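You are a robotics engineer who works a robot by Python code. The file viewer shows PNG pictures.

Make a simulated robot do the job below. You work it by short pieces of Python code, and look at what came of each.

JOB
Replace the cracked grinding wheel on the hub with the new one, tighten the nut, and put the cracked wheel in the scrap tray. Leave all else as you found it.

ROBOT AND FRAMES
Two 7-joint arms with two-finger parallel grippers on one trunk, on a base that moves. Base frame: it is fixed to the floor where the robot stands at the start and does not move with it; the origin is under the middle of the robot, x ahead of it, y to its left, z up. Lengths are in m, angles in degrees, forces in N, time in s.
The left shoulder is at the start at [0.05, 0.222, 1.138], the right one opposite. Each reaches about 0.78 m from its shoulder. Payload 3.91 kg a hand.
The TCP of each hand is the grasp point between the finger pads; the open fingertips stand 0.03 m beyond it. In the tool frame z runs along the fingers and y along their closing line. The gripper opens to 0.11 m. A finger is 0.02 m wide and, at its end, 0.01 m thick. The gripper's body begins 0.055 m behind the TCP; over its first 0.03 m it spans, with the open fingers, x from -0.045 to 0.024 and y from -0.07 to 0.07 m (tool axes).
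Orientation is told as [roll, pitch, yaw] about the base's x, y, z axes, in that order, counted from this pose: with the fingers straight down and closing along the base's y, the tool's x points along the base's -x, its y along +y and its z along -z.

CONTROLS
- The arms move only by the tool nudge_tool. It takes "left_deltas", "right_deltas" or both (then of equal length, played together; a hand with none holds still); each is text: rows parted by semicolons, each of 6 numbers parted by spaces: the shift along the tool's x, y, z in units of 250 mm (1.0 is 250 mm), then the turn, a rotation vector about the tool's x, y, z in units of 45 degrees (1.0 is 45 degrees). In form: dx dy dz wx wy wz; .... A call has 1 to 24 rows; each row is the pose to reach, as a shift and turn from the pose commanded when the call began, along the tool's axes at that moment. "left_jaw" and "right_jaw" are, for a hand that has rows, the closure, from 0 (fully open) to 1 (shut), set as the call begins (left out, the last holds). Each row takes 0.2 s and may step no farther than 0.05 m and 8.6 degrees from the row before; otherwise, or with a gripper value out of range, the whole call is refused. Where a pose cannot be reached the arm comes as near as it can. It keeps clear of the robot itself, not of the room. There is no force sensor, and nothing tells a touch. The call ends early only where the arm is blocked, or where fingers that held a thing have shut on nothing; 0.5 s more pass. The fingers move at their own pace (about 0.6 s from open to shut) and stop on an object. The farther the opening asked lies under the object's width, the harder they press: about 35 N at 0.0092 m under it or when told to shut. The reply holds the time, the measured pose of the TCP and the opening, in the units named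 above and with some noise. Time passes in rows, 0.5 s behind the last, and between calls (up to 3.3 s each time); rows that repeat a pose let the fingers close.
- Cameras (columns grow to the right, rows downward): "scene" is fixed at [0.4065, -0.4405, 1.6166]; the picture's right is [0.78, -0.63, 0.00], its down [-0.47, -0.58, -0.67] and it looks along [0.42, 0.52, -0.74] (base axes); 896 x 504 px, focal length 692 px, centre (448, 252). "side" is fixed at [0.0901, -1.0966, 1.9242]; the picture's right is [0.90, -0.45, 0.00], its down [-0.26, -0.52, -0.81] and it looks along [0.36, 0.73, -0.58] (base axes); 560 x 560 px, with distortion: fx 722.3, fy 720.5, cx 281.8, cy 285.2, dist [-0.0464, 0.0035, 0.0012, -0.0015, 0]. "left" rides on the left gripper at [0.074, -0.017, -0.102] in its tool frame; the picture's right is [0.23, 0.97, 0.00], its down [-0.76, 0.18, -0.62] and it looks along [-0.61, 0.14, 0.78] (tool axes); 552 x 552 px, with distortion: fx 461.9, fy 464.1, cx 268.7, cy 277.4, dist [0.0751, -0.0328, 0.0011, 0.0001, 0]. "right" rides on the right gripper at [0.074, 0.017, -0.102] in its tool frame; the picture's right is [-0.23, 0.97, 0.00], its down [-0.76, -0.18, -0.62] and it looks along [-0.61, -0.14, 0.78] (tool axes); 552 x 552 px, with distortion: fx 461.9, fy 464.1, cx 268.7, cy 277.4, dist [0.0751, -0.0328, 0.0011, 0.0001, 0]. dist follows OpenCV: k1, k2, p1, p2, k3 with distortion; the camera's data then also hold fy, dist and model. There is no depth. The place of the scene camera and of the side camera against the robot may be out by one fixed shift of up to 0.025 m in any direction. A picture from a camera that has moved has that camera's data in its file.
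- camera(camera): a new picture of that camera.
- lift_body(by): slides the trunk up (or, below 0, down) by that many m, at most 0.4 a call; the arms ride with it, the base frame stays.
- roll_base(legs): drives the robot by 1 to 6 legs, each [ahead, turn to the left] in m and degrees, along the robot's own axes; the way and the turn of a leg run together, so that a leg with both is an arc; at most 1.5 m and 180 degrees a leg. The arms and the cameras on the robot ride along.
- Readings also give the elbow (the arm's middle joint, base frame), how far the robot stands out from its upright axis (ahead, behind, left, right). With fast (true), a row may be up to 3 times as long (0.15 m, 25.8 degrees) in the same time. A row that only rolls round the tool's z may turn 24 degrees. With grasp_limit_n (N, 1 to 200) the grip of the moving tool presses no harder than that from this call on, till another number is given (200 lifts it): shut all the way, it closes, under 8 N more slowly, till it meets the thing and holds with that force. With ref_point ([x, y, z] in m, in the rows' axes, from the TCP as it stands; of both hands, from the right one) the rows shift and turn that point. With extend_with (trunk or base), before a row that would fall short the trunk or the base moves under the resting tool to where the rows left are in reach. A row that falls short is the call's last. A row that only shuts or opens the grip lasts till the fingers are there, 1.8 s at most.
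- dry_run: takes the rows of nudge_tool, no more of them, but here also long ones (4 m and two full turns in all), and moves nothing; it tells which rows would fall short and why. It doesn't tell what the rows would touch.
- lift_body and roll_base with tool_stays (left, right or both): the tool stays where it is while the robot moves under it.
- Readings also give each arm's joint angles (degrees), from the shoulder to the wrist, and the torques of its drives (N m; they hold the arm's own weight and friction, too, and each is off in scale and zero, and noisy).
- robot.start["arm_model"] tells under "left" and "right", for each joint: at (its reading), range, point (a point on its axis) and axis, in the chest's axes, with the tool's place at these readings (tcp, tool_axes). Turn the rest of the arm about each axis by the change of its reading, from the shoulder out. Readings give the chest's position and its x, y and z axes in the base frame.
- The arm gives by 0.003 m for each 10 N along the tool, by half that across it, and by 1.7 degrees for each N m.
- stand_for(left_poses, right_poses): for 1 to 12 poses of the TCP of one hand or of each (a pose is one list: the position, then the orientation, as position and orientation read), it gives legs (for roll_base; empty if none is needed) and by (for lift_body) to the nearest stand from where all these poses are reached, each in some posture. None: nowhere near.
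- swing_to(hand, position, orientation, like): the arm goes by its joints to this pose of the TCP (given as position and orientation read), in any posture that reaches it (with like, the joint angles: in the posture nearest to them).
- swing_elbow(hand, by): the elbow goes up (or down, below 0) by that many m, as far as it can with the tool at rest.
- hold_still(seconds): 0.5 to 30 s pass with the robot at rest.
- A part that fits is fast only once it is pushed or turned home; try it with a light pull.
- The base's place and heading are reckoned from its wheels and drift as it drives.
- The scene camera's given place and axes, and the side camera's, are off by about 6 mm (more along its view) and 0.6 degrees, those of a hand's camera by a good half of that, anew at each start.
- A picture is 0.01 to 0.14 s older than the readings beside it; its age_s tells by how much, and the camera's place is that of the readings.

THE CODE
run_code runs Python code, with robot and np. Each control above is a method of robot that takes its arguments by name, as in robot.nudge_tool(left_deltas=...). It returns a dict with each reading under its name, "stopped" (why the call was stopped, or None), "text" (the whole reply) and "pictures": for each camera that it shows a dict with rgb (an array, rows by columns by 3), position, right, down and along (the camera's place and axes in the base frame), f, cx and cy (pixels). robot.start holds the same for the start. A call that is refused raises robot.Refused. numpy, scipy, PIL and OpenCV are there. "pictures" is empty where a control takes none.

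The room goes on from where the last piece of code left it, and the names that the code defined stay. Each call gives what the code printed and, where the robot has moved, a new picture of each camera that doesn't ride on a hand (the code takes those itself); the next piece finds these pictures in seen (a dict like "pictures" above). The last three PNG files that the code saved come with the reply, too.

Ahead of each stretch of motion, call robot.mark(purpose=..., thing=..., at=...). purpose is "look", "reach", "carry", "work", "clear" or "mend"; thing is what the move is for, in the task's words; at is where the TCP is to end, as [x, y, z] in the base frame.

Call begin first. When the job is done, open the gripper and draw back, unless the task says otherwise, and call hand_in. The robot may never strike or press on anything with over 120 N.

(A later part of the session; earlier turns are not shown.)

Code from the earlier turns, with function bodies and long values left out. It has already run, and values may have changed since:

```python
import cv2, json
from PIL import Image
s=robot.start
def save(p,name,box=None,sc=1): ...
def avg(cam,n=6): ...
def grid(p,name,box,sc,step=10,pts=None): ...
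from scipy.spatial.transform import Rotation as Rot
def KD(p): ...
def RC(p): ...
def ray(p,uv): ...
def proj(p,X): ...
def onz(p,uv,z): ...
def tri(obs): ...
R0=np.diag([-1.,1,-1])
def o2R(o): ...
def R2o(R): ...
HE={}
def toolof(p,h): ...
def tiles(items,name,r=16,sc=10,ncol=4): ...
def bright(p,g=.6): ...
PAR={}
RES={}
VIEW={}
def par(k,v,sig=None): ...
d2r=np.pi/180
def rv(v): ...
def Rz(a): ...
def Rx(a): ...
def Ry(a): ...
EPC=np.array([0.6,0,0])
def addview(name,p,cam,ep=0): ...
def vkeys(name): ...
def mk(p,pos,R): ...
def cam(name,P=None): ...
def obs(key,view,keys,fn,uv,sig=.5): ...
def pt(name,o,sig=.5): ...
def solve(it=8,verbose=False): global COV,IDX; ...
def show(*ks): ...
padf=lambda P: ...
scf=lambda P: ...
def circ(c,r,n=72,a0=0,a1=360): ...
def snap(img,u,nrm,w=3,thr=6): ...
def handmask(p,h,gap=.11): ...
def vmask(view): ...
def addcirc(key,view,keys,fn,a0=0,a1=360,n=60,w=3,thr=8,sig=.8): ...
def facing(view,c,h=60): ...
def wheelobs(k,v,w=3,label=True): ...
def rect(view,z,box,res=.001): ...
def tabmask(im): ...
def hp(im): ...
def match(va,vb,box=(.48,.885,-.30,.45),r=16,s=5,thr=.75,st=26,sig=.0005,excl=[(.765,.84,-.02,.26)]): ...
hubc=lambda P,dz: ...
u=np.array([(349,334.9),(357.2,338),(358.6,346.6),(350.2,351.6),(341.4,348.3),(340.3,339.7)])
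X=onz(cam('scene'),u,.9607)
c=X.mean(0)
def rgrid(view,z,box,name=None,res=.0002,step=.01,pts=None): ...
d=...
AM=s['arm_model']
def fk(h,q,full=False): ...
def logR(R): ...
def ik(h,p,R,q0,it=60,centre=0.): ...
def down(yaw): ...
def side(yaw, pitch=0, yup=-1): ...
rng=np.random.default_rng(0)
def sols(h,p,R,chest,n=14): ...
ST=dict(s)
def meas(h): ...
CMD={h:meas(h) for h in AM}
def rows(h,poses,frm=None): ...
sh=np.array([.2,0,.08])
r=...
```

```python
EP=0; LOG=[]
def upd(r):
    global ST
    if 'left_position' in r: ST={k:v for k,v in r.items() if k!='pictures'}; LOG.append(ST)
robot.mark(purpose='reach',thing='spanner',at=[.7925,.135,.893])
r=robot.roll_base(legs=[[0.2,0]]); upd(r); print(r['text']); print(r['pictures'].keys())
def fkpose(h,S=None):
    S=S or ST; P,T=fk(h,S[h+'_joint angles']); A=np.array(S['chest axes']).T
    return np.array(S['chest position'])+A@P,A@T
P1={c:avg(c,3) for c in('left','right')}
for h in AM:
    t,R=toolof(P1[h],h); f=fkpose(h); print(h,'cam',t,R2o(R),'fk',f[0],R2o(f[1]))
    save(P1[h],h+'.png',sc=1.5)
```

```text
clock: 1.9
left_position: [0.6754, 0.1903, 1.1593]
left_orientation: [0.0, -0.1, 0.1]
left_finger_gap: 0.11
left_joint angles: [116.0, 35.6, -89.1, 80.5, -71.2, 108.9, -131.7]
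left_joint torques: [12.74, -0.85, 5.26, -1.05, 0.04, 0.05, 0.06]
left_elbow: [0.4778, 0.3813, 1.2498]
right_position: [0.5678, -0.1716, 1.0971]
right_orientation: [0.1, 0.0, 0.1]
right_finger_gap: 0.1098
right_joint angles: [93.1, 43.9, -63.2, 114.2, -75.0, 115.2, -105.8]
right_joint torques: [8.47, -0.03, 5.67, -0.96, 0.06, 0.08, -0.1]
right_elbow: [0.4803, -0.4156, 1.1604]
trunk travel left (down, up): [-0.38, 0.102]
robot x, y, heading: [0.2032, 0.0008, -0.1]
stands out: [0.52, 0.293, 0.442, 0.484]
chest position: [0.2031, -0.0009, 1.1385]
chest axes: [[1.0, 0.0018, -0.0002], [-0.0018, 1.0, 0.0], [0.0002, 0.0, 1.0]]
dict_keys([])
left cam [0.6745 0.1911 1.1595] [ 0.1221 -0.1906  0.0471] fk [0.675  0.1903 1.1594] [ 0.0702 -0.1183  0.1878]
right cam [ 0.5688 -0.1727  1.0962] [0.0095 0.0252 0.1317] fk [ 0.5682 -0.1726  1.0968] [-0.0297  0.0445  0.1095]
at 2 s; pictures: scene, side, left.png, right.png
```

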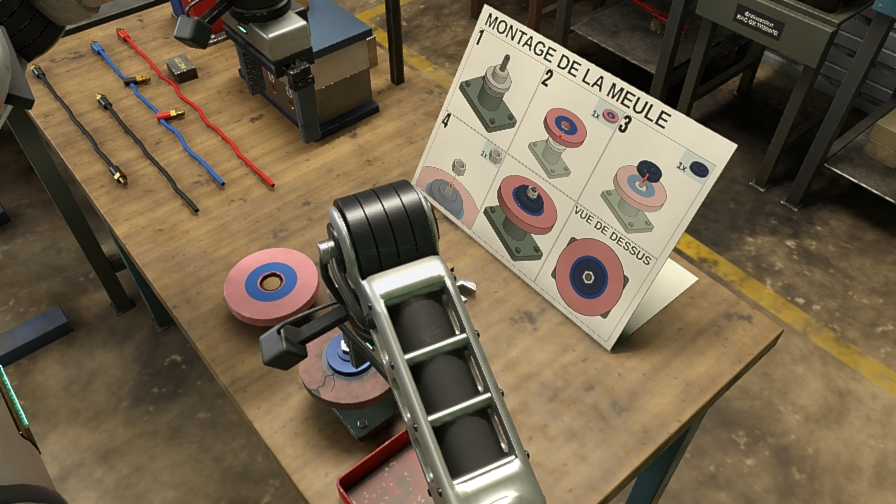

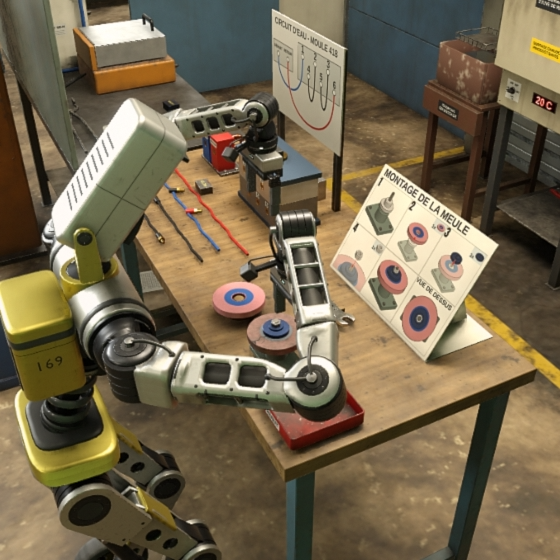

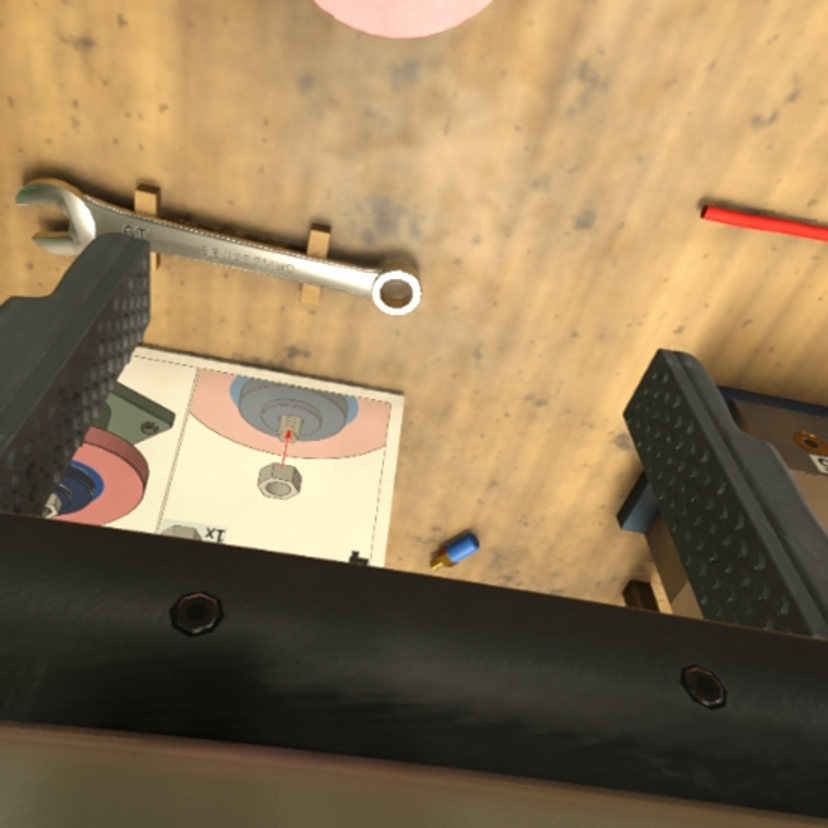

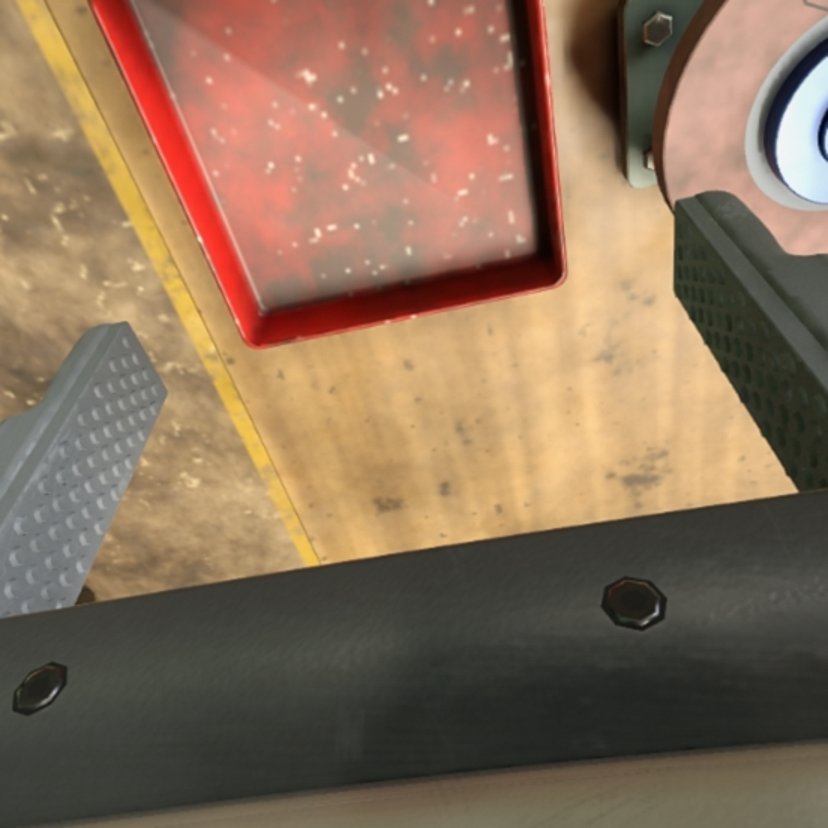

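```python
EP=1; par('ep1',[0,0,0],[.004,.002,.003])
for k in('v_left','v_right'): par(k,np.zeros(6),[.0007]*3+[.06*d2r]*3)
def addview(name,p,cam,ep=0):
    VIEW[name]=dict(p=p,cam=cam,ep=ep,R=RC(p))
    if cam in('left','right'): par('v_'+name,np.zeros(6),[.0007]*3+[.06*d2r]*3)
addview('l1',P1['left'],'left',1); addview('r1',P1['right'],'right',1)
match('scene','l1',s=8); match('left','l1',s=8); match('scene','r1',s=8)
solve(); wheelobs('old','r1',3); addcirc('newtop','l1',['new','W'],lambda P:(P['new'],P['W'][0]))
par('ring',[.0147,.0103])
for v in('left','l1'):
    addcirc('ringo',v,['X_ring','ring'],lambda P:(P['X_ring'],P['ring'][0]),w=1.5,n=24)
    addcirc('ringi',v,['X_ring','ring'],lambda P:(P['X_ring'],P['ring'][1]),w=1.5,n=24)
solve(); show('ep1','c_left','c_right','pad','zt','new','old','W','X_ring','X_blkA')
Image.fromarray(np.vstack([rgrid(v,.877,(.76,.83,-.02,.24)) for v in('scene','left','l1')])).save('a.png')
from scipy.interpolate import PchipInterpolator
from scipy.spatial.transform import Slerp
def w2o(p,R):
    if not EP: return np.array(p,float),R
    o=PAR['ep%d'%EP]; Q=rv([0,0,o[2]]); return EPC+Q.T@(np.array(p)-EPC-[o[0],o[1],0]),Q.T@R
def o2w(p,R):
    if not EP: return np.array(p,float),R
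    o=PAR['ep%d'%EP]; Q=rv([0,0,o[2]]); return EPC+Q@(np.array(p)-EPC)+[o[0],o[1],0],Q@R
def cur(h): return o2w(*CMD[h])
def dense(h,wps,v,w,blend):
    W=[cur(h)]+[(np.array(p,float),R) for p,R in wps]; out=[W[0]]
    def lerp(a,b,t): return a[0]+(b[0]-a[0])*t,a[1]@rv(logR(a[1].T@b[1])*t)
    for i in range(1,len(W)):
        a=out[-1]
        if i<len(W)-1 and blend:
            l0=np.linalg.norm(W[i][0]-W[i-1][0])+1e-9; l1=np.linalg.norm(W[i+1][0]-W[i][0])+1e-9
            b=lerp(W[i],W[i-1],min(.5,blend/l0)); c=lerp(W[i],W[i+1],min(.5,blend/l1))
            out+=[lerp(a,b,t) for t in np.linspace(0,1,6)[1:]]
            out+=[lerp(lerp(b,W[i],t),lerp(W[i],c,t),t) for t in np.linspace(0,1,9)[1:]]
        else: out+=[lerp(a,W[i],t) for t in np.linspace(0,1,6)[1:]]
    T=np.r_[0,np.cumsum([max(np.linalg.norm(b[0]-a[0])/v,np.linalg.norm(logR(a[1].T@b[1]))/d2r/w,1e-7) for a,b in zip(out,out[1:])])]
    Ps=np.array([o[0] for o in out]); sl=Slerp(T/T[-1],Rot.from_matrix([o[1] for o in out]))
    return T[-1],lambda u:(np.array([np.interp(u,T/T[-1],Ps[:,k]) for k in range(3)]),sl(min(1,u)).as_matrix())
def plan(v=.035,w=8.2,blend=.04,n=None,**hands):
    D={h:dense(h,wp,v,w,blend) for h,wp in hands.items()}
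    T=max(d[0] for d in D.values()); n=n or int(np.ceil(T+1))
    ws=np.ones(n); ws[0]=ws[-1]=.5; u=np.cumsum(ws)/ws.sum()
    return {h:[w2o(*d[1](x)) for x in u] for h,d in D.items()}
def dry(pl):
    n=len(next(iter(pl.values()))); ix=sorted(set(np.linspace(0,n-1,min(n,24)).round().astype(int)))
    return robot.dry_run(**{h+'_deltas':rows(h,[p[i] for i in ix]) for h,p in pl.items()})['text']
def state(h):
    m=o2w(*meas(h)); c=cur(h)
    print(h,'at',m[0],np.round(R2o(m[1]),1),'err mm',np.round((m[0]-c[0])*1e3,1),'deg',np.round(logR(m[1]@c[1].T)/d2r,2),'gap',ST[h+'_finger_gap'],'\n   q',ST[h+'_joint angles'],'tau',ST[h+'_joint torques'],'elbow',ST[h+'_elbow'],'chest z',ST['chest position'][2])
def play(pl,check=True,quiet=False,**kw):
    if check:
        t=dry(pl)
        if 'every row is in reach' not in t: raise RuntimeError(t)
    n=len(next(iter(pl.values()))); k=int(np.ceil(n/24)); b=np.linspace(0,n,k+1).round().astype(int)
    for i,j in zip(b,b[1:]):
        r=robot.nudge_tool(**{h+'_deltas':rows(h,p[i:j]) for h,p in pl.items()},**kw); upd(r)
        if r['stopped']:
            print(r['text'])
            for h in pl: CMD[h]=meas(h)
            raise RuntimeError(r['stopped'])
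        for h in pl: CMD[h]=pl[h][j-1]
    if not quiet:
        for h in pl: state(h)
    return r
def go(h,*wps,gap=None,v=.035,w=8.2,blend=.04,n=None,**kw):
    if gap is not None: kw[h+'_jaw']=float(1-gap/.11)
    return play(plan(v=v,w=w,blend=blend,n=n,**{h:list(wps)}),**kw)
def grip(h,gap,**kw): return play({h:[CMD[h]]},check=False,**{h+'_jaw':float(1-gap/.11)},**kw)
def shot(name,c,n=3):
    p=avg(c,n)
    if c in AM: p['gap']=ST[c+'_finger_gap']
    addview(name,p,c,EP); VIEW[name]['ST']=ST; VIEW[name]['CMD']={h:cur(h) for h in AM}; return cam(name)
for h in AM:
    a=[meas(h),fkpose(h),toolof(P1[h],h)]; CMD[h]=(np.mean([x[0] for x in a],0),Rot.from_matrix([x[1] for x in a]).mean().as_matrix())
def lean(az,a): return Rz(az)@Ry(-a)@Rz(-az)   # fingers lean toward azimuth az
pl=plan(left=[((.775,.14,1.05),down(80)),((.7925,.135,.985),down(90))],right=[((.65,-.2,1.09),down(-100))])
print(len(pl['left']),dry(pl))
print(dry(plan(right=[((.65,-.2,1.09),down(-100)),((.65,-.125,1.045),lean(120,18)@down(-240))])))
```

```text
scene l1 57 [-3.5168 -0.3865] [0.2925 0.3222]
left l1 40 [-3.0738 -0.1712] [0.1984 0.2231]
scene r1 34 [-3.8417 -0.1314] [0.2146 0.2564]
cost 232.5 m 1589 n 118
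cost 255.2 m 1718 n 120
ep1 [-0.0027  0.0002  0.0001] +- [0.0009 0.0008 0.0013]
c_left [-0.0001 -0.0029 -0.0044 -0.0058  0.0041  0.0011] +- [0.0002 0.0008 0.0012 0.0014 0.0012 0.0011]
c_right [ 0.0014  0.0001  0.0057  0.0055 -0.0014 -0.0004] +- [0.0002 0.0008 0.0011 0.0016 0.0012 0.001 ]
pad [0.0096 0.     0.0552 0.0283] +- [0.0001 0.0002 0.0003 0.0012]
zt [0.8577] +- [0.0017]
new [0.5956 0.1714 0.9017] +- [0.0009 0.0007 0.0016]
old [ 0.6014 -0.0194  0.9357] +- [0.0009 0.0006 0.0016]
W [0.0627 0.0154 0.0349 0.0159] +- [0.0002 0.0002 0.0001 0.0001]
X_ring [0.7958 0.2141 0.8784] +- [0.0013 0.0009 0.0018]
X_blkA [0.7706 0.1612 0.8704] +- [0.002  0.0014 0.0025]
14 every row is in reach
right hand would fall short: row 19, 20, 21, 22, 23, 24 (row 19: joint 7 at its end (1 is at the shoulder); short by 0.002 m and 120.0 degrees; another posture of the arm reaches the last pose; with extend_with the robot looks for a place from which the rows are in reach)
at 2 s; pictures: scene, side, a.png
```

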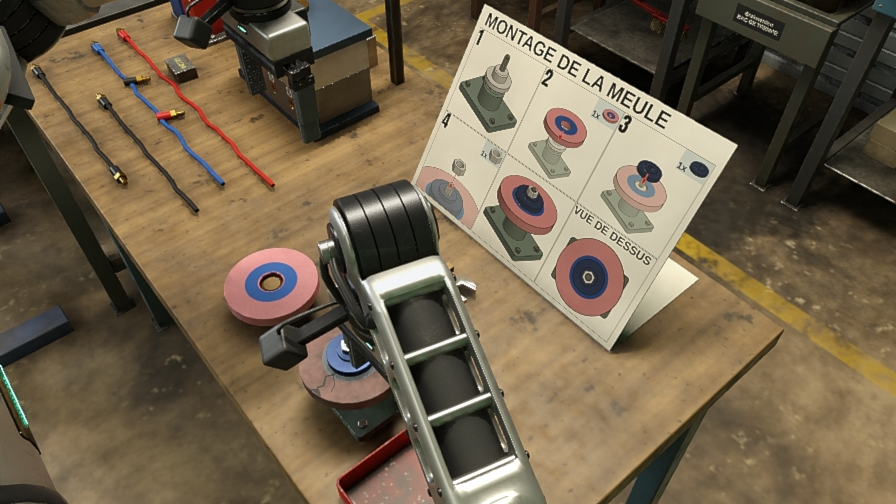

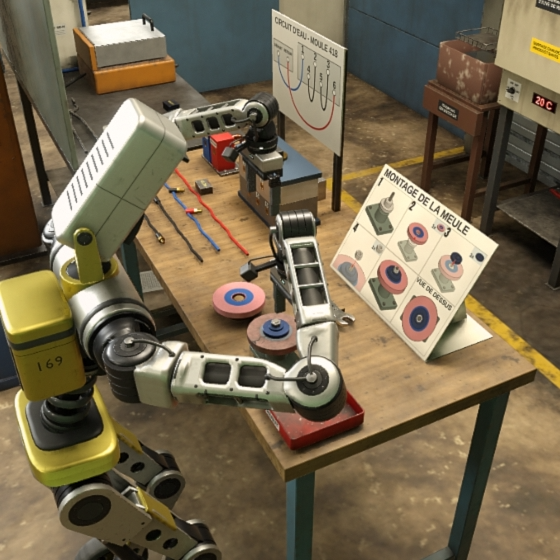

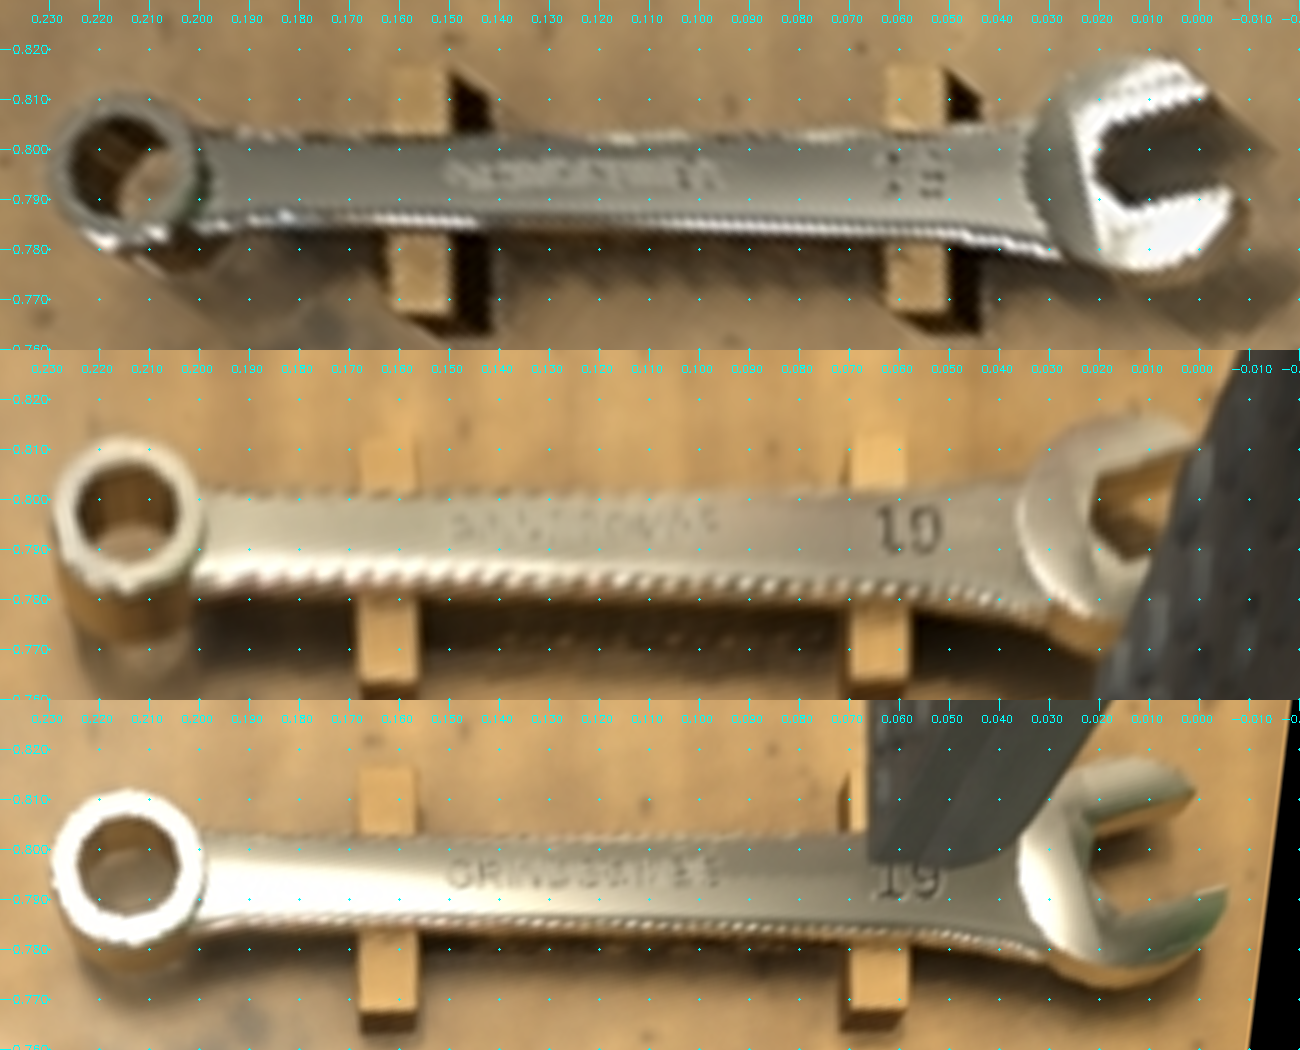

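```python
def rows(h,poses,frm=None):
    p0,R_=frm or CMD[h]; out=[]; last=np.zeros(3)
    for p,R in poses:
        w=logR(R_.T@R); a=np.linalg.norm(w)
        if a>1e-6: w=min([w*(a+2*np.pi*k)/a for k in(-1,0,1)],key=lambda x:np.linalg.norm(x-last))
        last=w; out.append(' '.join('%.5f'%v for v in np.r_[R_.T@(np.array(p)-p0)/.25,w/d2r/45]))
    return '; '.join(out)
print(dry(plan(right=[((.65,-.2,1.09),down(-100)),((.65,-.125,1.045),lean(120,18)@down(-240))])))
robot.mark(purpose='reach',thing='spanner',at=list(w2o([.7942,.135,.893],R0)[0]))
play(plan(left=[((.78,.138,1.05),down(80)),((.7942,.135,.97),down(90))],right=[((.65,-.2,1.09),down(-100))]),left_jaw=.55)
c=shot('l2','left'); shot('r2','right')
grid(c,'a.png',(0,0,552,440),2,step=20,pts=proj(c,[PAR['X_ring'],PAR['X_blkA'],[.7942,.135,.877]]))
save(cam('r2'),'b.png')
```

```text
every row is in reach
left at [0.7923 0.1342 0.9695] [-0.1  0.2 89.9] err mm [-1.9 -0.8 -0.5] deg [-0.2  -0.1  -0.09] gap 0.0497 
   q [98.4, 13.8, -105.2, 48.4, -75.0, 85.7, -57.2] tau [16.74, 0.52, 4.35, -0.67, -0.02, -0.08, 0.05] elbow [0.5468, 0.2736, 1.1747] chest z 1.1372
right at [ 0.6505 -0.2     1.0897] [ -0.5   0.  -99.9] err mm [ 0.5 -0.  -0.3] deg [0.09 0.49 0.11] gap 0.1098 
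   q [109.0, 43.6, -89.2, 95.1, -74.6, 102.7, -26.7] tau [9.65, -1.31, 6.41, -0.91, -0.08, 0.01, -0.13] elbow [0.4695, -0.4118, 1.216] chest z 1.1372
at 5 s; pictures: scene, side, a.png, b.png
```

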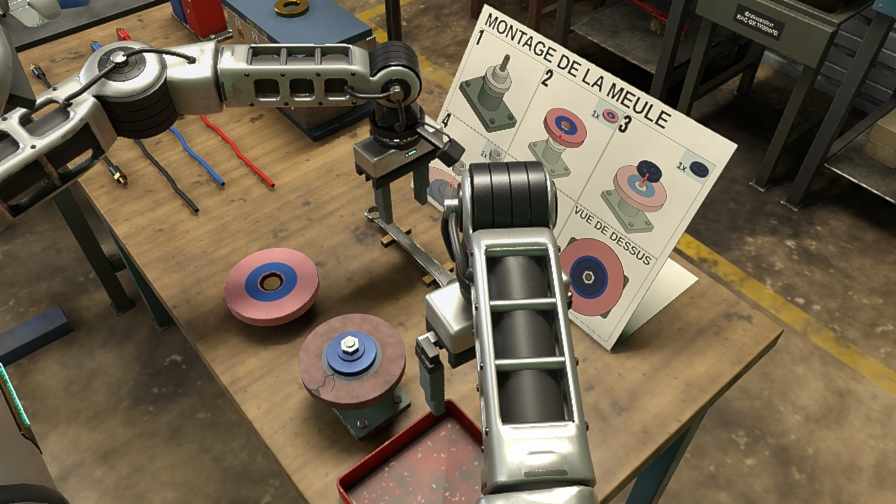

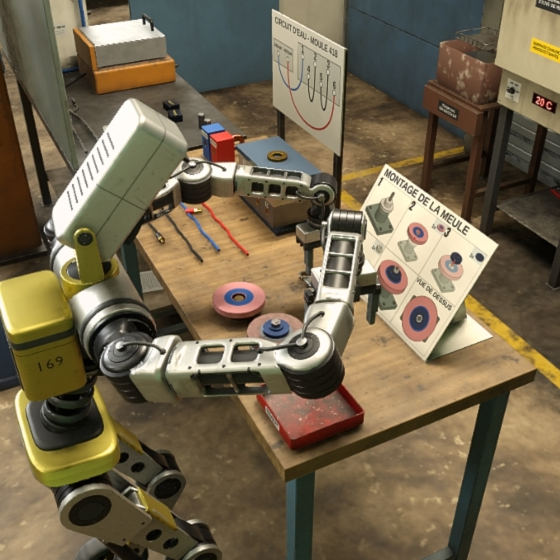

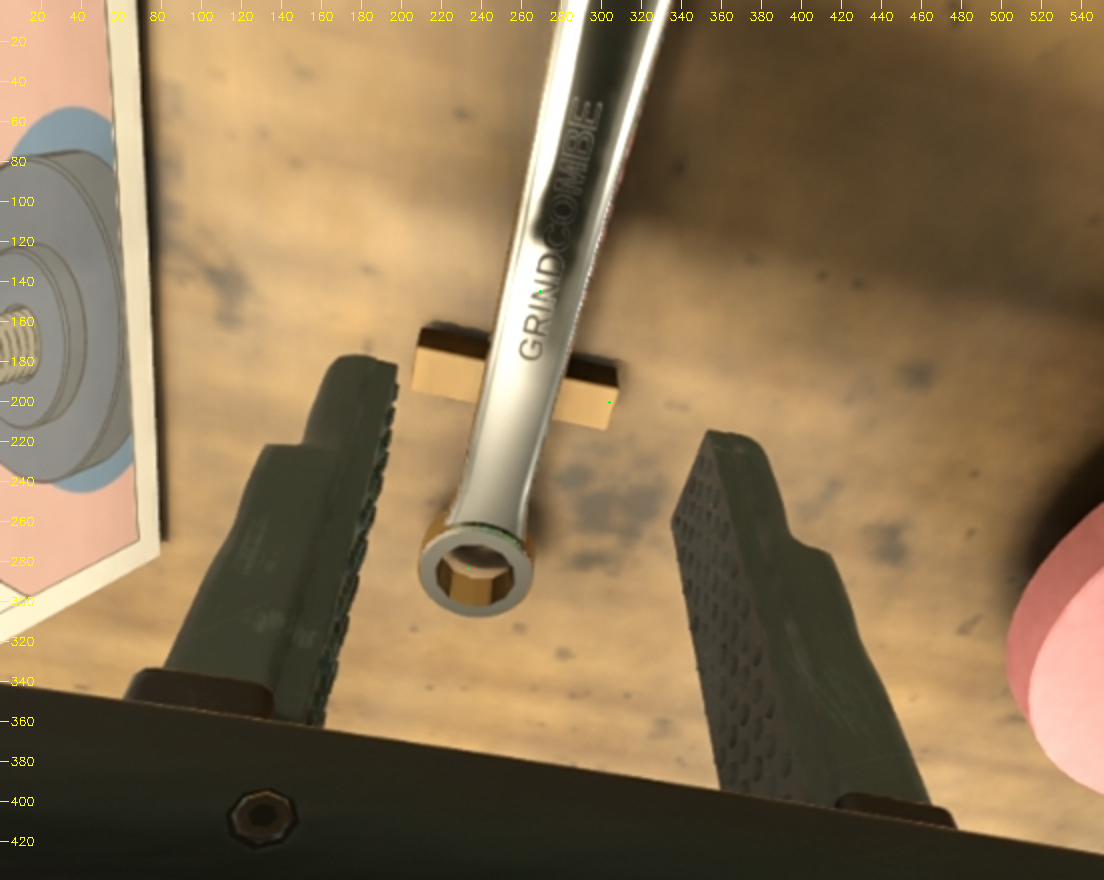

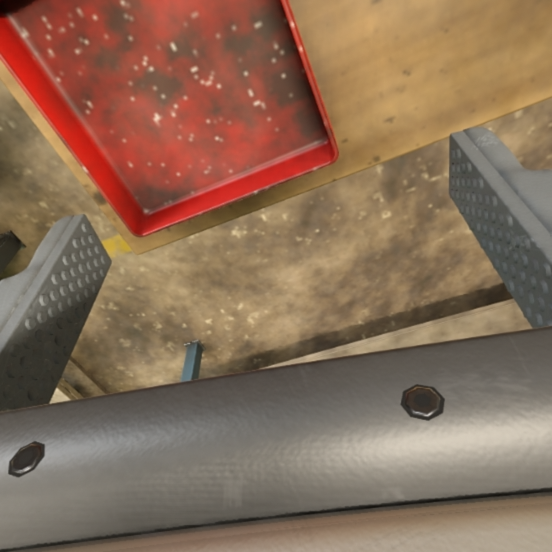

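```python
def refine_view(name,S,chest=None):
    v=VIEW[name]; h=v['cam']; v.setdefault('raw',v['p'])
    S2=dict(S)
    if chest is not None: S2['chest position'],S2['chest axes']=chest
    a=[toolof(v['raw'],h),(np.array(S[h+'_position']),o2R(S[h+'_orientation'])),fkpose(h,S2)]
    w=np.array([1,1,1.]); t=np.average([x[0] for x in a],0,w); R=Rot.from_matrix([x[1] for x in a]).mean().as_matrix()
    v['tool']=(t,R); v['R']=HE[h][1]@R.T; v['p']=mk(v['raw'],t+R@HE[h][0],v['R'])
    par('v_'+name,np.zeros(6),[.00045]*3+[.04*d2r]*3)
    return np.round([(x[0]-t)*1e3 for x in a],1).ravel()
for nm,S in(('left',s),('right',s),('l1',LOG[0]),('r1',LOG[0]),('l2',LOG[1]),('r2',LOG[1])): print(nm,refine_view(nm,S))
def shot(name,c,n=3):
    p=avg(c,n)
    if c in AM: p['gap']=ST[c+'_finger_gap']
    addview(name,p,c,EP); VIEW[name]['ST']=ST; VIEW[name]['CMD']={h:cur(h) for h in AM}
    if c in AM: refine_view(name,ST)
    return cam(name)
def vtool(name):
    h=VIEW[name]['cam']; c=cam(name); t=cam('T_'+h); R=RC(c).T@RC(t); return c['position']-R@t['position'],R
match('l1','l2',st=16,r=12); match('scene','l2',st=20); match('scene','r2',st=20); match('r1','r2',st=20)
pt('ring',{'l2':(237.3,285.3)},1.)
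for v in('left','l1'): RES.pop('ringi@'+v)
solve()
addcirc('ringo','l2',['X_ring','ring'],lambda P:(P['X_ring'],P['ring'][0]),w=2,n=24,a0=0,a1=180)
wheelobs('new','l2',4,label=False)
solve(); show('ep1','c_left','c_right','pad','zt','new','old','W','X_ring','X_blkA','v_l2')
print(vtool('l2')[0],cur('left')[0])
Image.fromarray(np.vstack([rgrid(v,.877,(.76,.83,-.02,.24)) for v in('scene','l1','l2')])).save('a.png')
T=cam('T_left')
for uv in[(198,181),(165,181),(150.5,221),(132,222),(117,262),(82,332),(62,348)]:
    d=ray(T,uv); print(uv,T['position']+d*(.0096-T['position'][0])/d[0])
```

```text
left [-0.2 -0.1  0.3 -0.   0.1  0.4  0.3 -0.  -0.7]
right [ 0.2 -1.  -0.6 -0.5  0.2  0.8  0.3  0.7 -0.1]
l1 [-0.5  0.5  0.1  0.4 -0.3 -0.1  0.1 -0.3  0. ]
r1 [ 0.5 -0.4 -0.5 -0.5  0.7  0.4 -0.1 -0.3  0.1]
l2 [ 0.3  1.   0.3 -0.8 -0.4  0.3  0.5 -0.5 -0.6]
r2 [-0.4 -0.3 -0.2  0.5  0.3  0.3 -0.1  0.  -0. ]
l1 l2 13 [ 3.1575 -1.0943] [0.5    0.5031]
scene l2 6 [ 2.8178 -0.4217] [0.5667 0.2116]
scene r2 5 [1.1295 0.6766] [0.2434 0.158 ]
r1 r2 6 [1.5651 0.8625] [0.0781 0.0522]
cost 286.1 m 1746 n 132
cost 295.9 m 1792 n 132
ep1 [-0.003   0.0007 -0.0005] +- [0.0006 0.0005 0.0009]
c_left [ 0.     -0.0031 -0.0054 -0.005   0.0049  0.0006] +- [0.0002 0.0008 0.0011 0.001  0.001  0.0008]
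c_right [ 0.0014 -0.0001  0.0048  0.0062 -0.0012 -0.0006] +- [0.0002 0.0008 0.001  0.0012 0.001  0.0009]
pad [0.0097 0.0001 0.0556 0.0284] +- [0.0001 0.0002 0.0002 0.0012]
zt [0.8602] +- [0.0014]
new [0.5945 0.171  0.9039] +- [0.0005 0.0005 0.0014]
old [ 0.6002 -0.0191  0.9377] +- [0.0006 0.0005 0.0014]
W [0.0624 0.0152 0.0347 0.0158] +- [0.0001 0.0002 0.0001 0.0001]
X_ring [0.7938 0.2132 0.8808] +- [0.0007 0.0006 0.0014]
X_blkA [0.7688 0.1606 0.8728] +- [0.0017 0.0012 0.0023]
v_l2 [-0.0004 -0.0003  0.      0.      0.0001  0.0004] +- [0.0004 0.0003 0.0004 0.0007 0.0007 0.0006]
[0.7933 0.1349 0.969 ] [0.794  0.1353 0.97  ]
(198, 181) [ 0.0096 -0.0259  0.0289]
(165, 181) [ 0.0096 -0.0353  0.0244]
(150.5, 221) [ 0.0096 -0.0351  0.0015]
(132, 222) [ 0.0096 -0.0394 -0.0007]
(117, 262) [ 0.0096 -0.0388 -0.0179]
(82, 332) [ 0.0096 -0.0394 -0.0406]
(62, 348) [ 0.0096 -0.0415 -0.0452]
at 5 s; pictures: a.png
```

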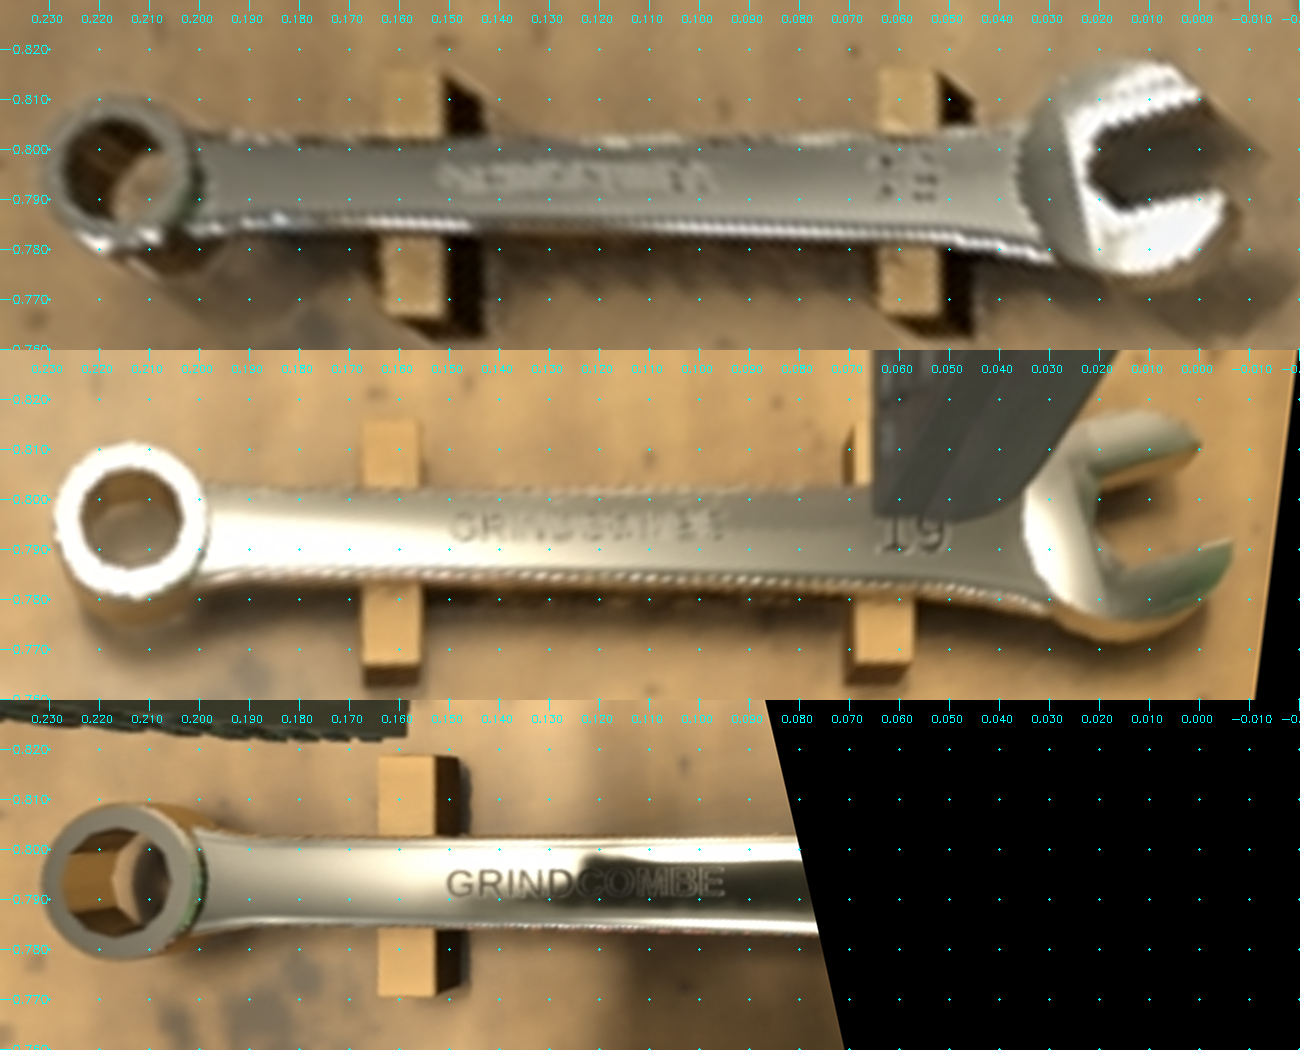

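```python
SPG=(np.array([.7938,.138,.896]),down(90))
go('left',SPG)
shot('l3','left')
grip('left',0)
shot('l4','left')
Image.fromarray(np.hstack([cam('l3')['rgb'],cam('l4')['rgb']])).save('a.png')
print(vtool('l3')[0],vtool('l4')[0])
Image.fromarray(np.vstack([rgrid(v,.881,(.76,.83,.1,.24)) for v in('l2','l3','l4')])).save('b.png')
```

```text
left at [0.7932 0.1379 0.8962] [-0.1  0.2 89.8] err mm [-0.6 -0.1  0.2] deg [-0.2  -0.1  -0.23] gap 0.0497 
   q [91.3, 13.8, -106.7, 48.1, -77.8, 78.5, -57.4] tau [16.03, -0.57, 4.31, -1.0, 0.0, -0.05, 0.06] elbow [0.5468, 0.2746, 1.1385] chest z 1.1372
left at [0.7932 0.1378 0.8962] [-0.2  0.2 89.8] err mm [-0.6 -0.2  0.2] deg [-0.2  -0.2  -0.23] gap 0.0187 
   q [91.3, 13.8, -106.7, 48.0, -77.8, 78.5, -57.4] tau [16.31, 0.37, 4.27, -0.52, 0.04, -0.08, 0.07] elbow [0.5468, 0.2746, 1.1385] chest z 1.1372
[0.7928 0.1376 0.896 ] [0.7928 0.1377 0.8961]
at 7 s; pictures: scene, side, a.png, b.png
```

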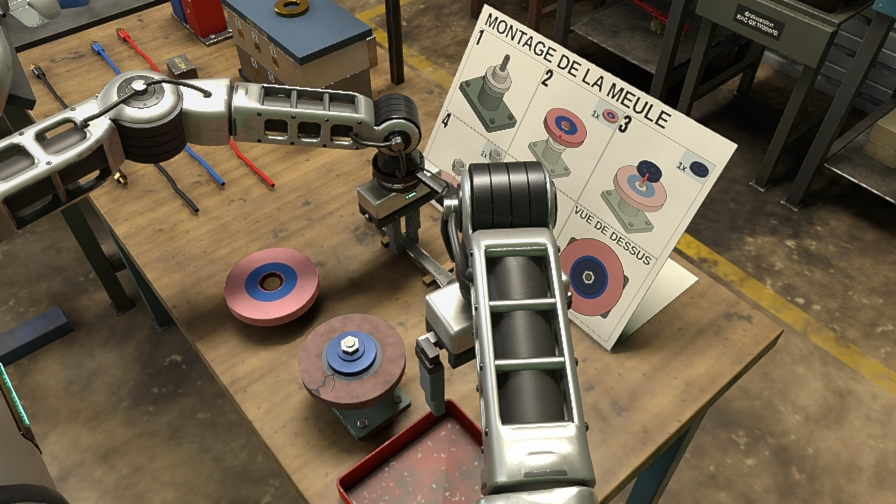

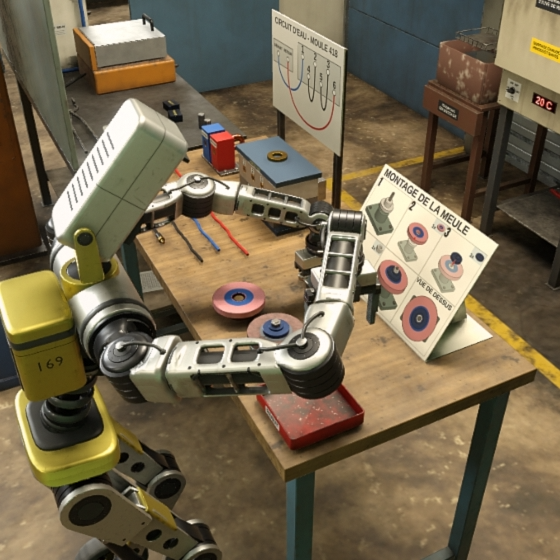

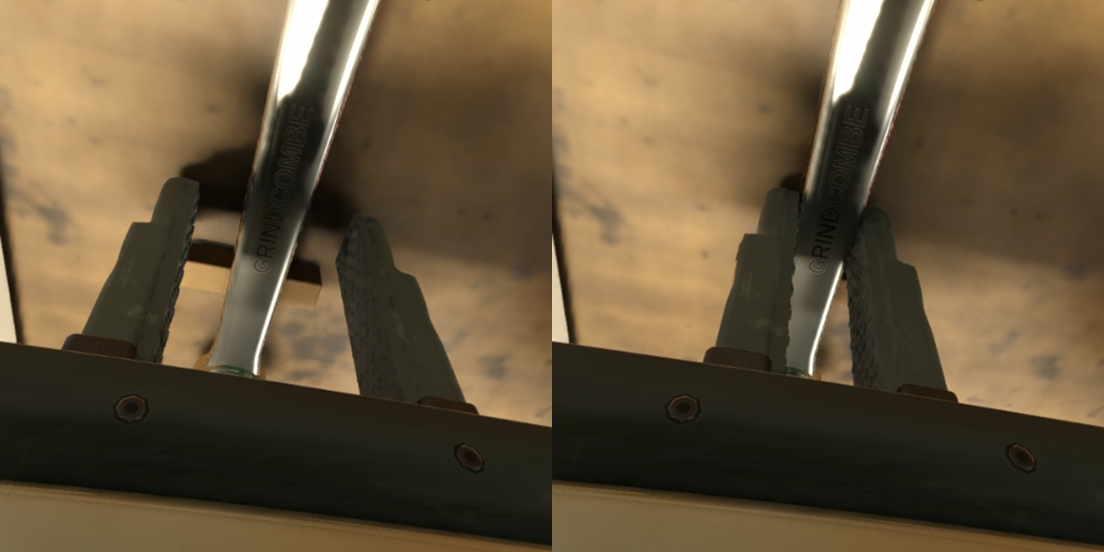

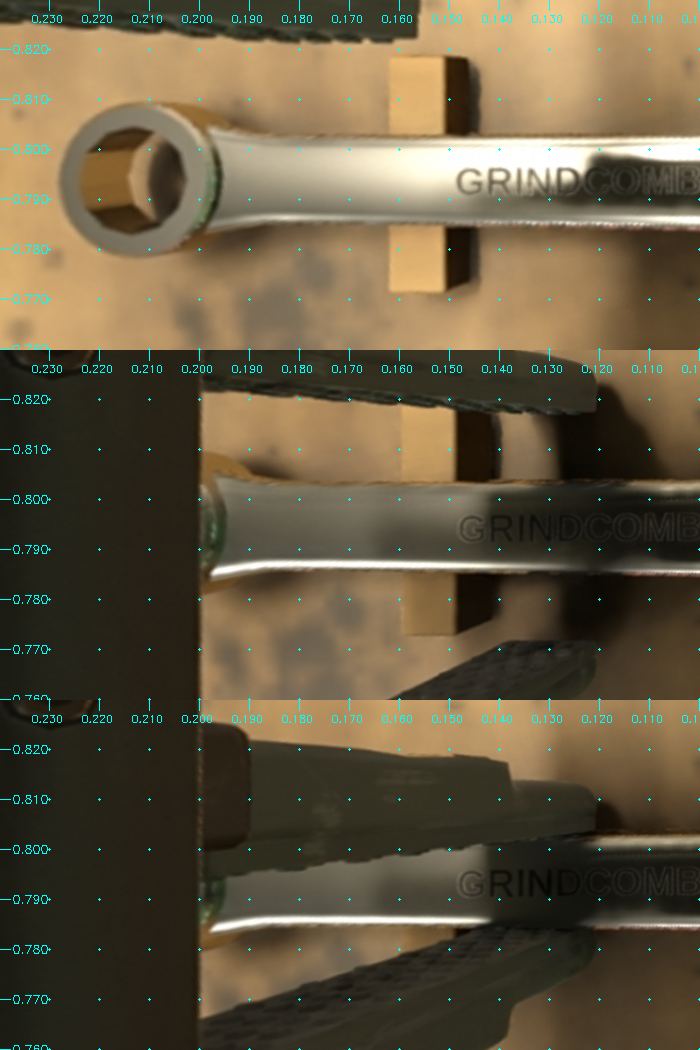

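```python
JAW=np.array([.1275,-.0045,.021]); JA=165.
HUB=PAR['old'][:2].copy(); ZN=PAR['old'][2]+.0195
def ud(a): return np.array([np.cos(a*d2r),np.sin(a*d2r),0])
def span(a,back=0,dz=0,lat=0):
    R=down(a+JA); return np.r_[HUB,ZN+dz]-back*ud(a)+lat*ud(a+90)-R@JAW,R
A0=-121.2
pre=span(A0,.036,.001)
RDY=(np.array([.65,-.115,1.04]),lean(120,18)@down(-240))
robot.mark(purpose='carry',thing='spanner',at=list(w2o(*span(A0))[0]))
play(plan(left=[(SPG[0]+[0,0,.04],SPG[1]),(SPG[0]+[-.02,-.01,.092],down(78)),pre],right=[RDY]))
c=shot('r3','right'); shot('s3','scene'); shot('l5','left')
grid(c,'a.png',(0,0,552,440),2,step=20)
grid(cam('s3'),'b.png',(300,270,430,400),7)
save(cam('l5'),'c.png')
```

```text
left at [0.708  0.1027 0.9786] [-0.2  0.3 44. ] err mm [ 0.3 -0.6 -0.6] deg [-0.35  0.08  0.17] gap 0.0187 
   q [101.2, 24.1, -101.3, 80.2, -78.5, 85.0, -81.6] tau [14.68, 0.05, 6.24, -1.04, 0.14, 0.05, 0.08] elbow [0.5268, 0.3248, 1.191] chest z 1.1385
right at [ 0.6516 -0.1156  1.0386] [ -0.1 -18.  120.1] err mm [ 1.6 -0.6 -1.4] deg [ 0.05 -0.08  0.04] gap 0.1098 
   q [109.5, 36.6, -102.2, 90.9, -57.9, 82.5, 111.5] tau [10.24, -1.35, 6.68, -1.63, 0.47, 0.07, -0.07] elbow [0.4935, -0.3835, 1.219] chest z 1.1385
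at 11 s; pictures: scene, side, a.png, b.png, c.png
```

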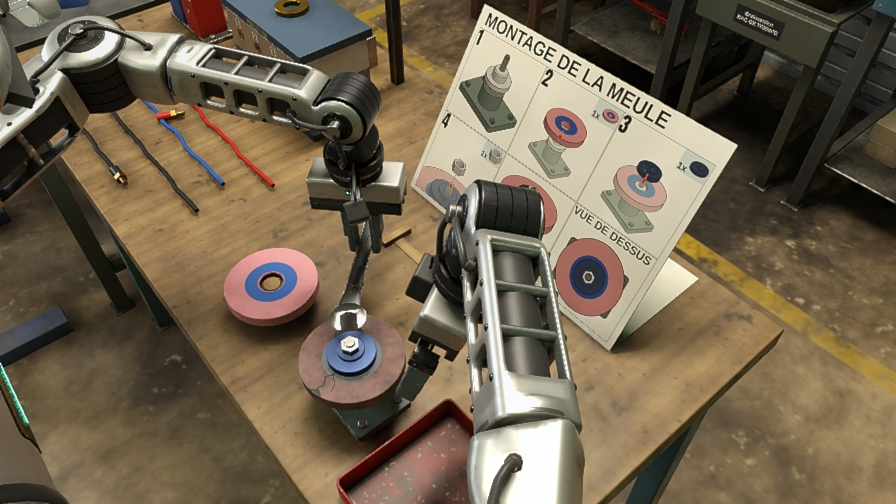

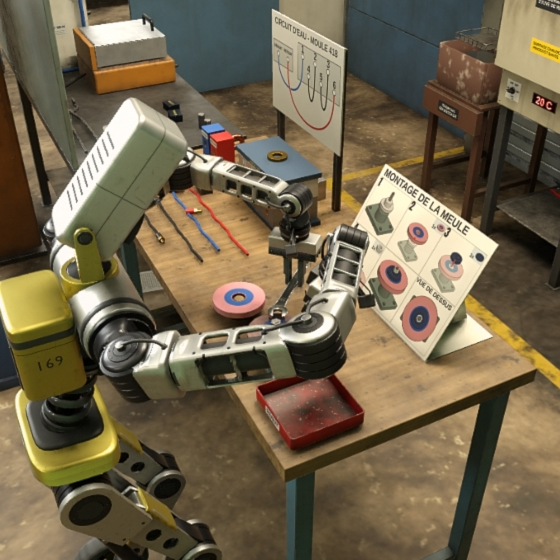

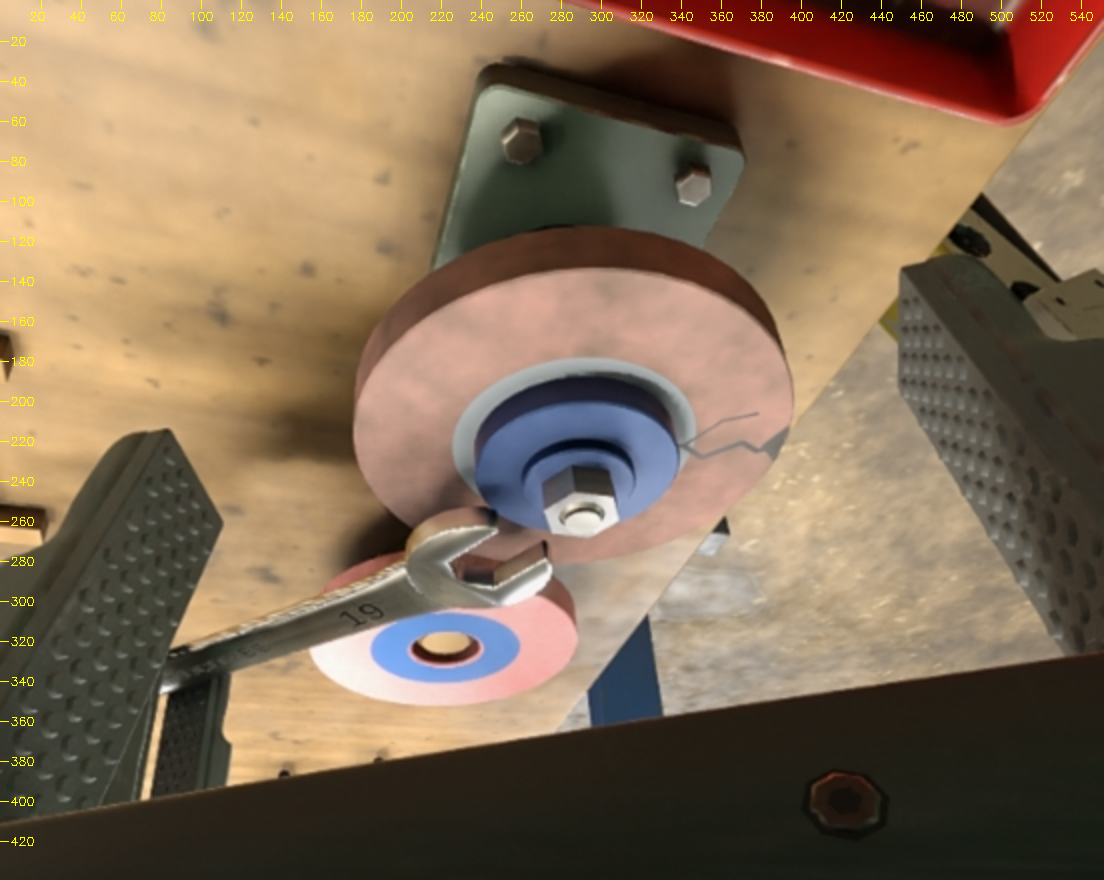

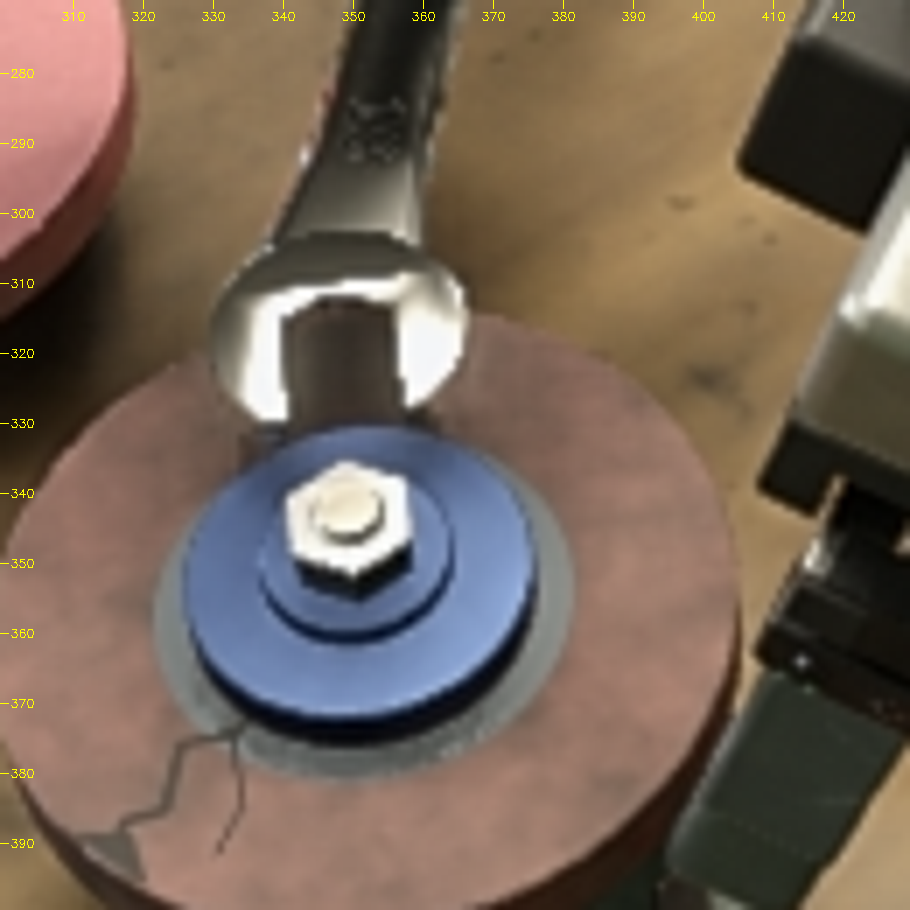

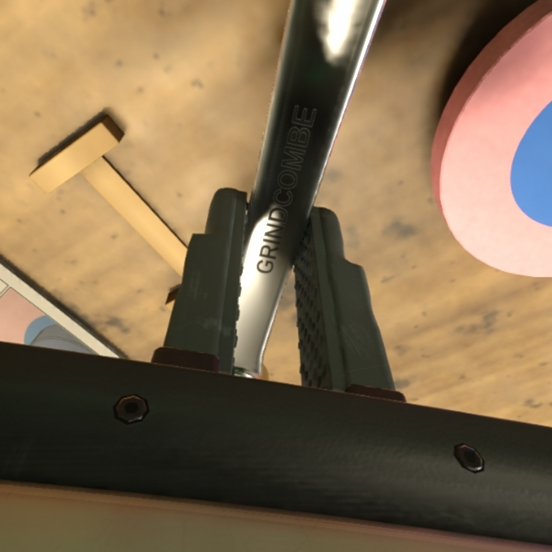

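```python
match('scene','r3',st=20); match('r1','r3',st=20); match('left','l5',st=20)
solve()
wheelobs('old','r3',3,label=False); addcirc('oldlab','r3',['old','W'],lambda P:(P['old'],P['W'][2]),a0=-150,a1=30,n=30)
addcirc('oldtop','r3',['old','W'],lambda P:(P['old'],P['W'][0]),a0=-220,a1=60)
addcirc('newlab','r3',['new','W'],lambda P:(P['new'],P['W'][2]),n=30); wheelobs('new','l5',4)
PAR['fl'][:]=[.01,.029,.014,.015]
for v in('r3','s3'):
    addcirc('fl',v,['old','fl','X_stud'],lambda P:(hubc(P,P['fl'][0]),P['fl'][1]),w=2.5 if v=='r3' else 1.5,n=40,**(dict(a0=-200,a1=80) if v=='r3' else {}))
    addcirc('flb',v,['old','fl','X_stud'],lambda P:(hubc(P,0),P['fl'][1]),w=2,**facing(v,PAR['old']))
for k in('fl@scene','fl@side','flb@scene','flb@side'): RES.pop(k)
solve()
addcirc('boss','r3',['old','fl','X_stud'],lambda P:(hubc(P,P['fl'][2]),P['fl'][3]),w=1.5,**facing('r3',PAR['old']))
addcirc('bossb','r3',['old','fl','X_stud'],lambda P:(hubc(P,P['fl'][0]),P['fl'][3]),w=1.5,**facing('r3',PAR['old']))
solve(); show('ep1','c_left','c_right','pad','zt','new','old','W','fl','X_stud','v_r3')
grid(cam('r3'),'a.png',(195,210,330,315),9,step=5)
```

```text
scene r3 15 [-0.953   2.0001] [0.3316 0.8664]
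r1 r3 0 None None
left l5 9 [-0.6386  0.5795] [0.0775 0.1862]
cost 306.2 m 1864 n 156
cost 417.8 m 2071 n 156
cost 425.7 m 2111 n 156
ep1 [-0.0029  0.0008 -0.0002] +- [0.0006 0.0005 0.0009]
c_left [-0.0001 -0.0039 -0.0044 -0.0043  0.0045  0.0009] +- [0.0001 0.0007 0.0008 0.0008 0.0009 0.0008]
c_right [ 0.0014 -0.0009  0.0059  0.007  -0.0011 -0.0002] +- [0.0002 0.0007 0.0008 0.0007 0.0008 0.0008]
pad [0.0097 0.0001 0.0555 0.0296] +- [0.0001 0.0002 0.0002 0.0011]
zt [0.8586] +- [0.0011]
new [0.5947 0.1711 0.9024] +- [0.0005 0.0005 0.001 ]
old [ 0.6004 -0.0191  0.9364] +- [0.0005 0.0005 0.001 ]
W [0.0625 0.0151 0.0348 0.0158] +- [0.0001 0.0001 0.0001 0.0001]
fl [0.0098 0.0288 0.0138 0.0152] +- [0.0002 0.0001 0.0002 0.0002]
X_stud [ 0.6004 -0.0187  0.9634] +- [0.0005 0.0005 0.0019]
v_r3 [ 0.0002  0.0004  0.0003  0.0004 -0.0002  0.0005] +- [0.0003 0.0003 0.0003 0.0006 0.0006 0.0006]
at 11 s; pictures: a.png
```

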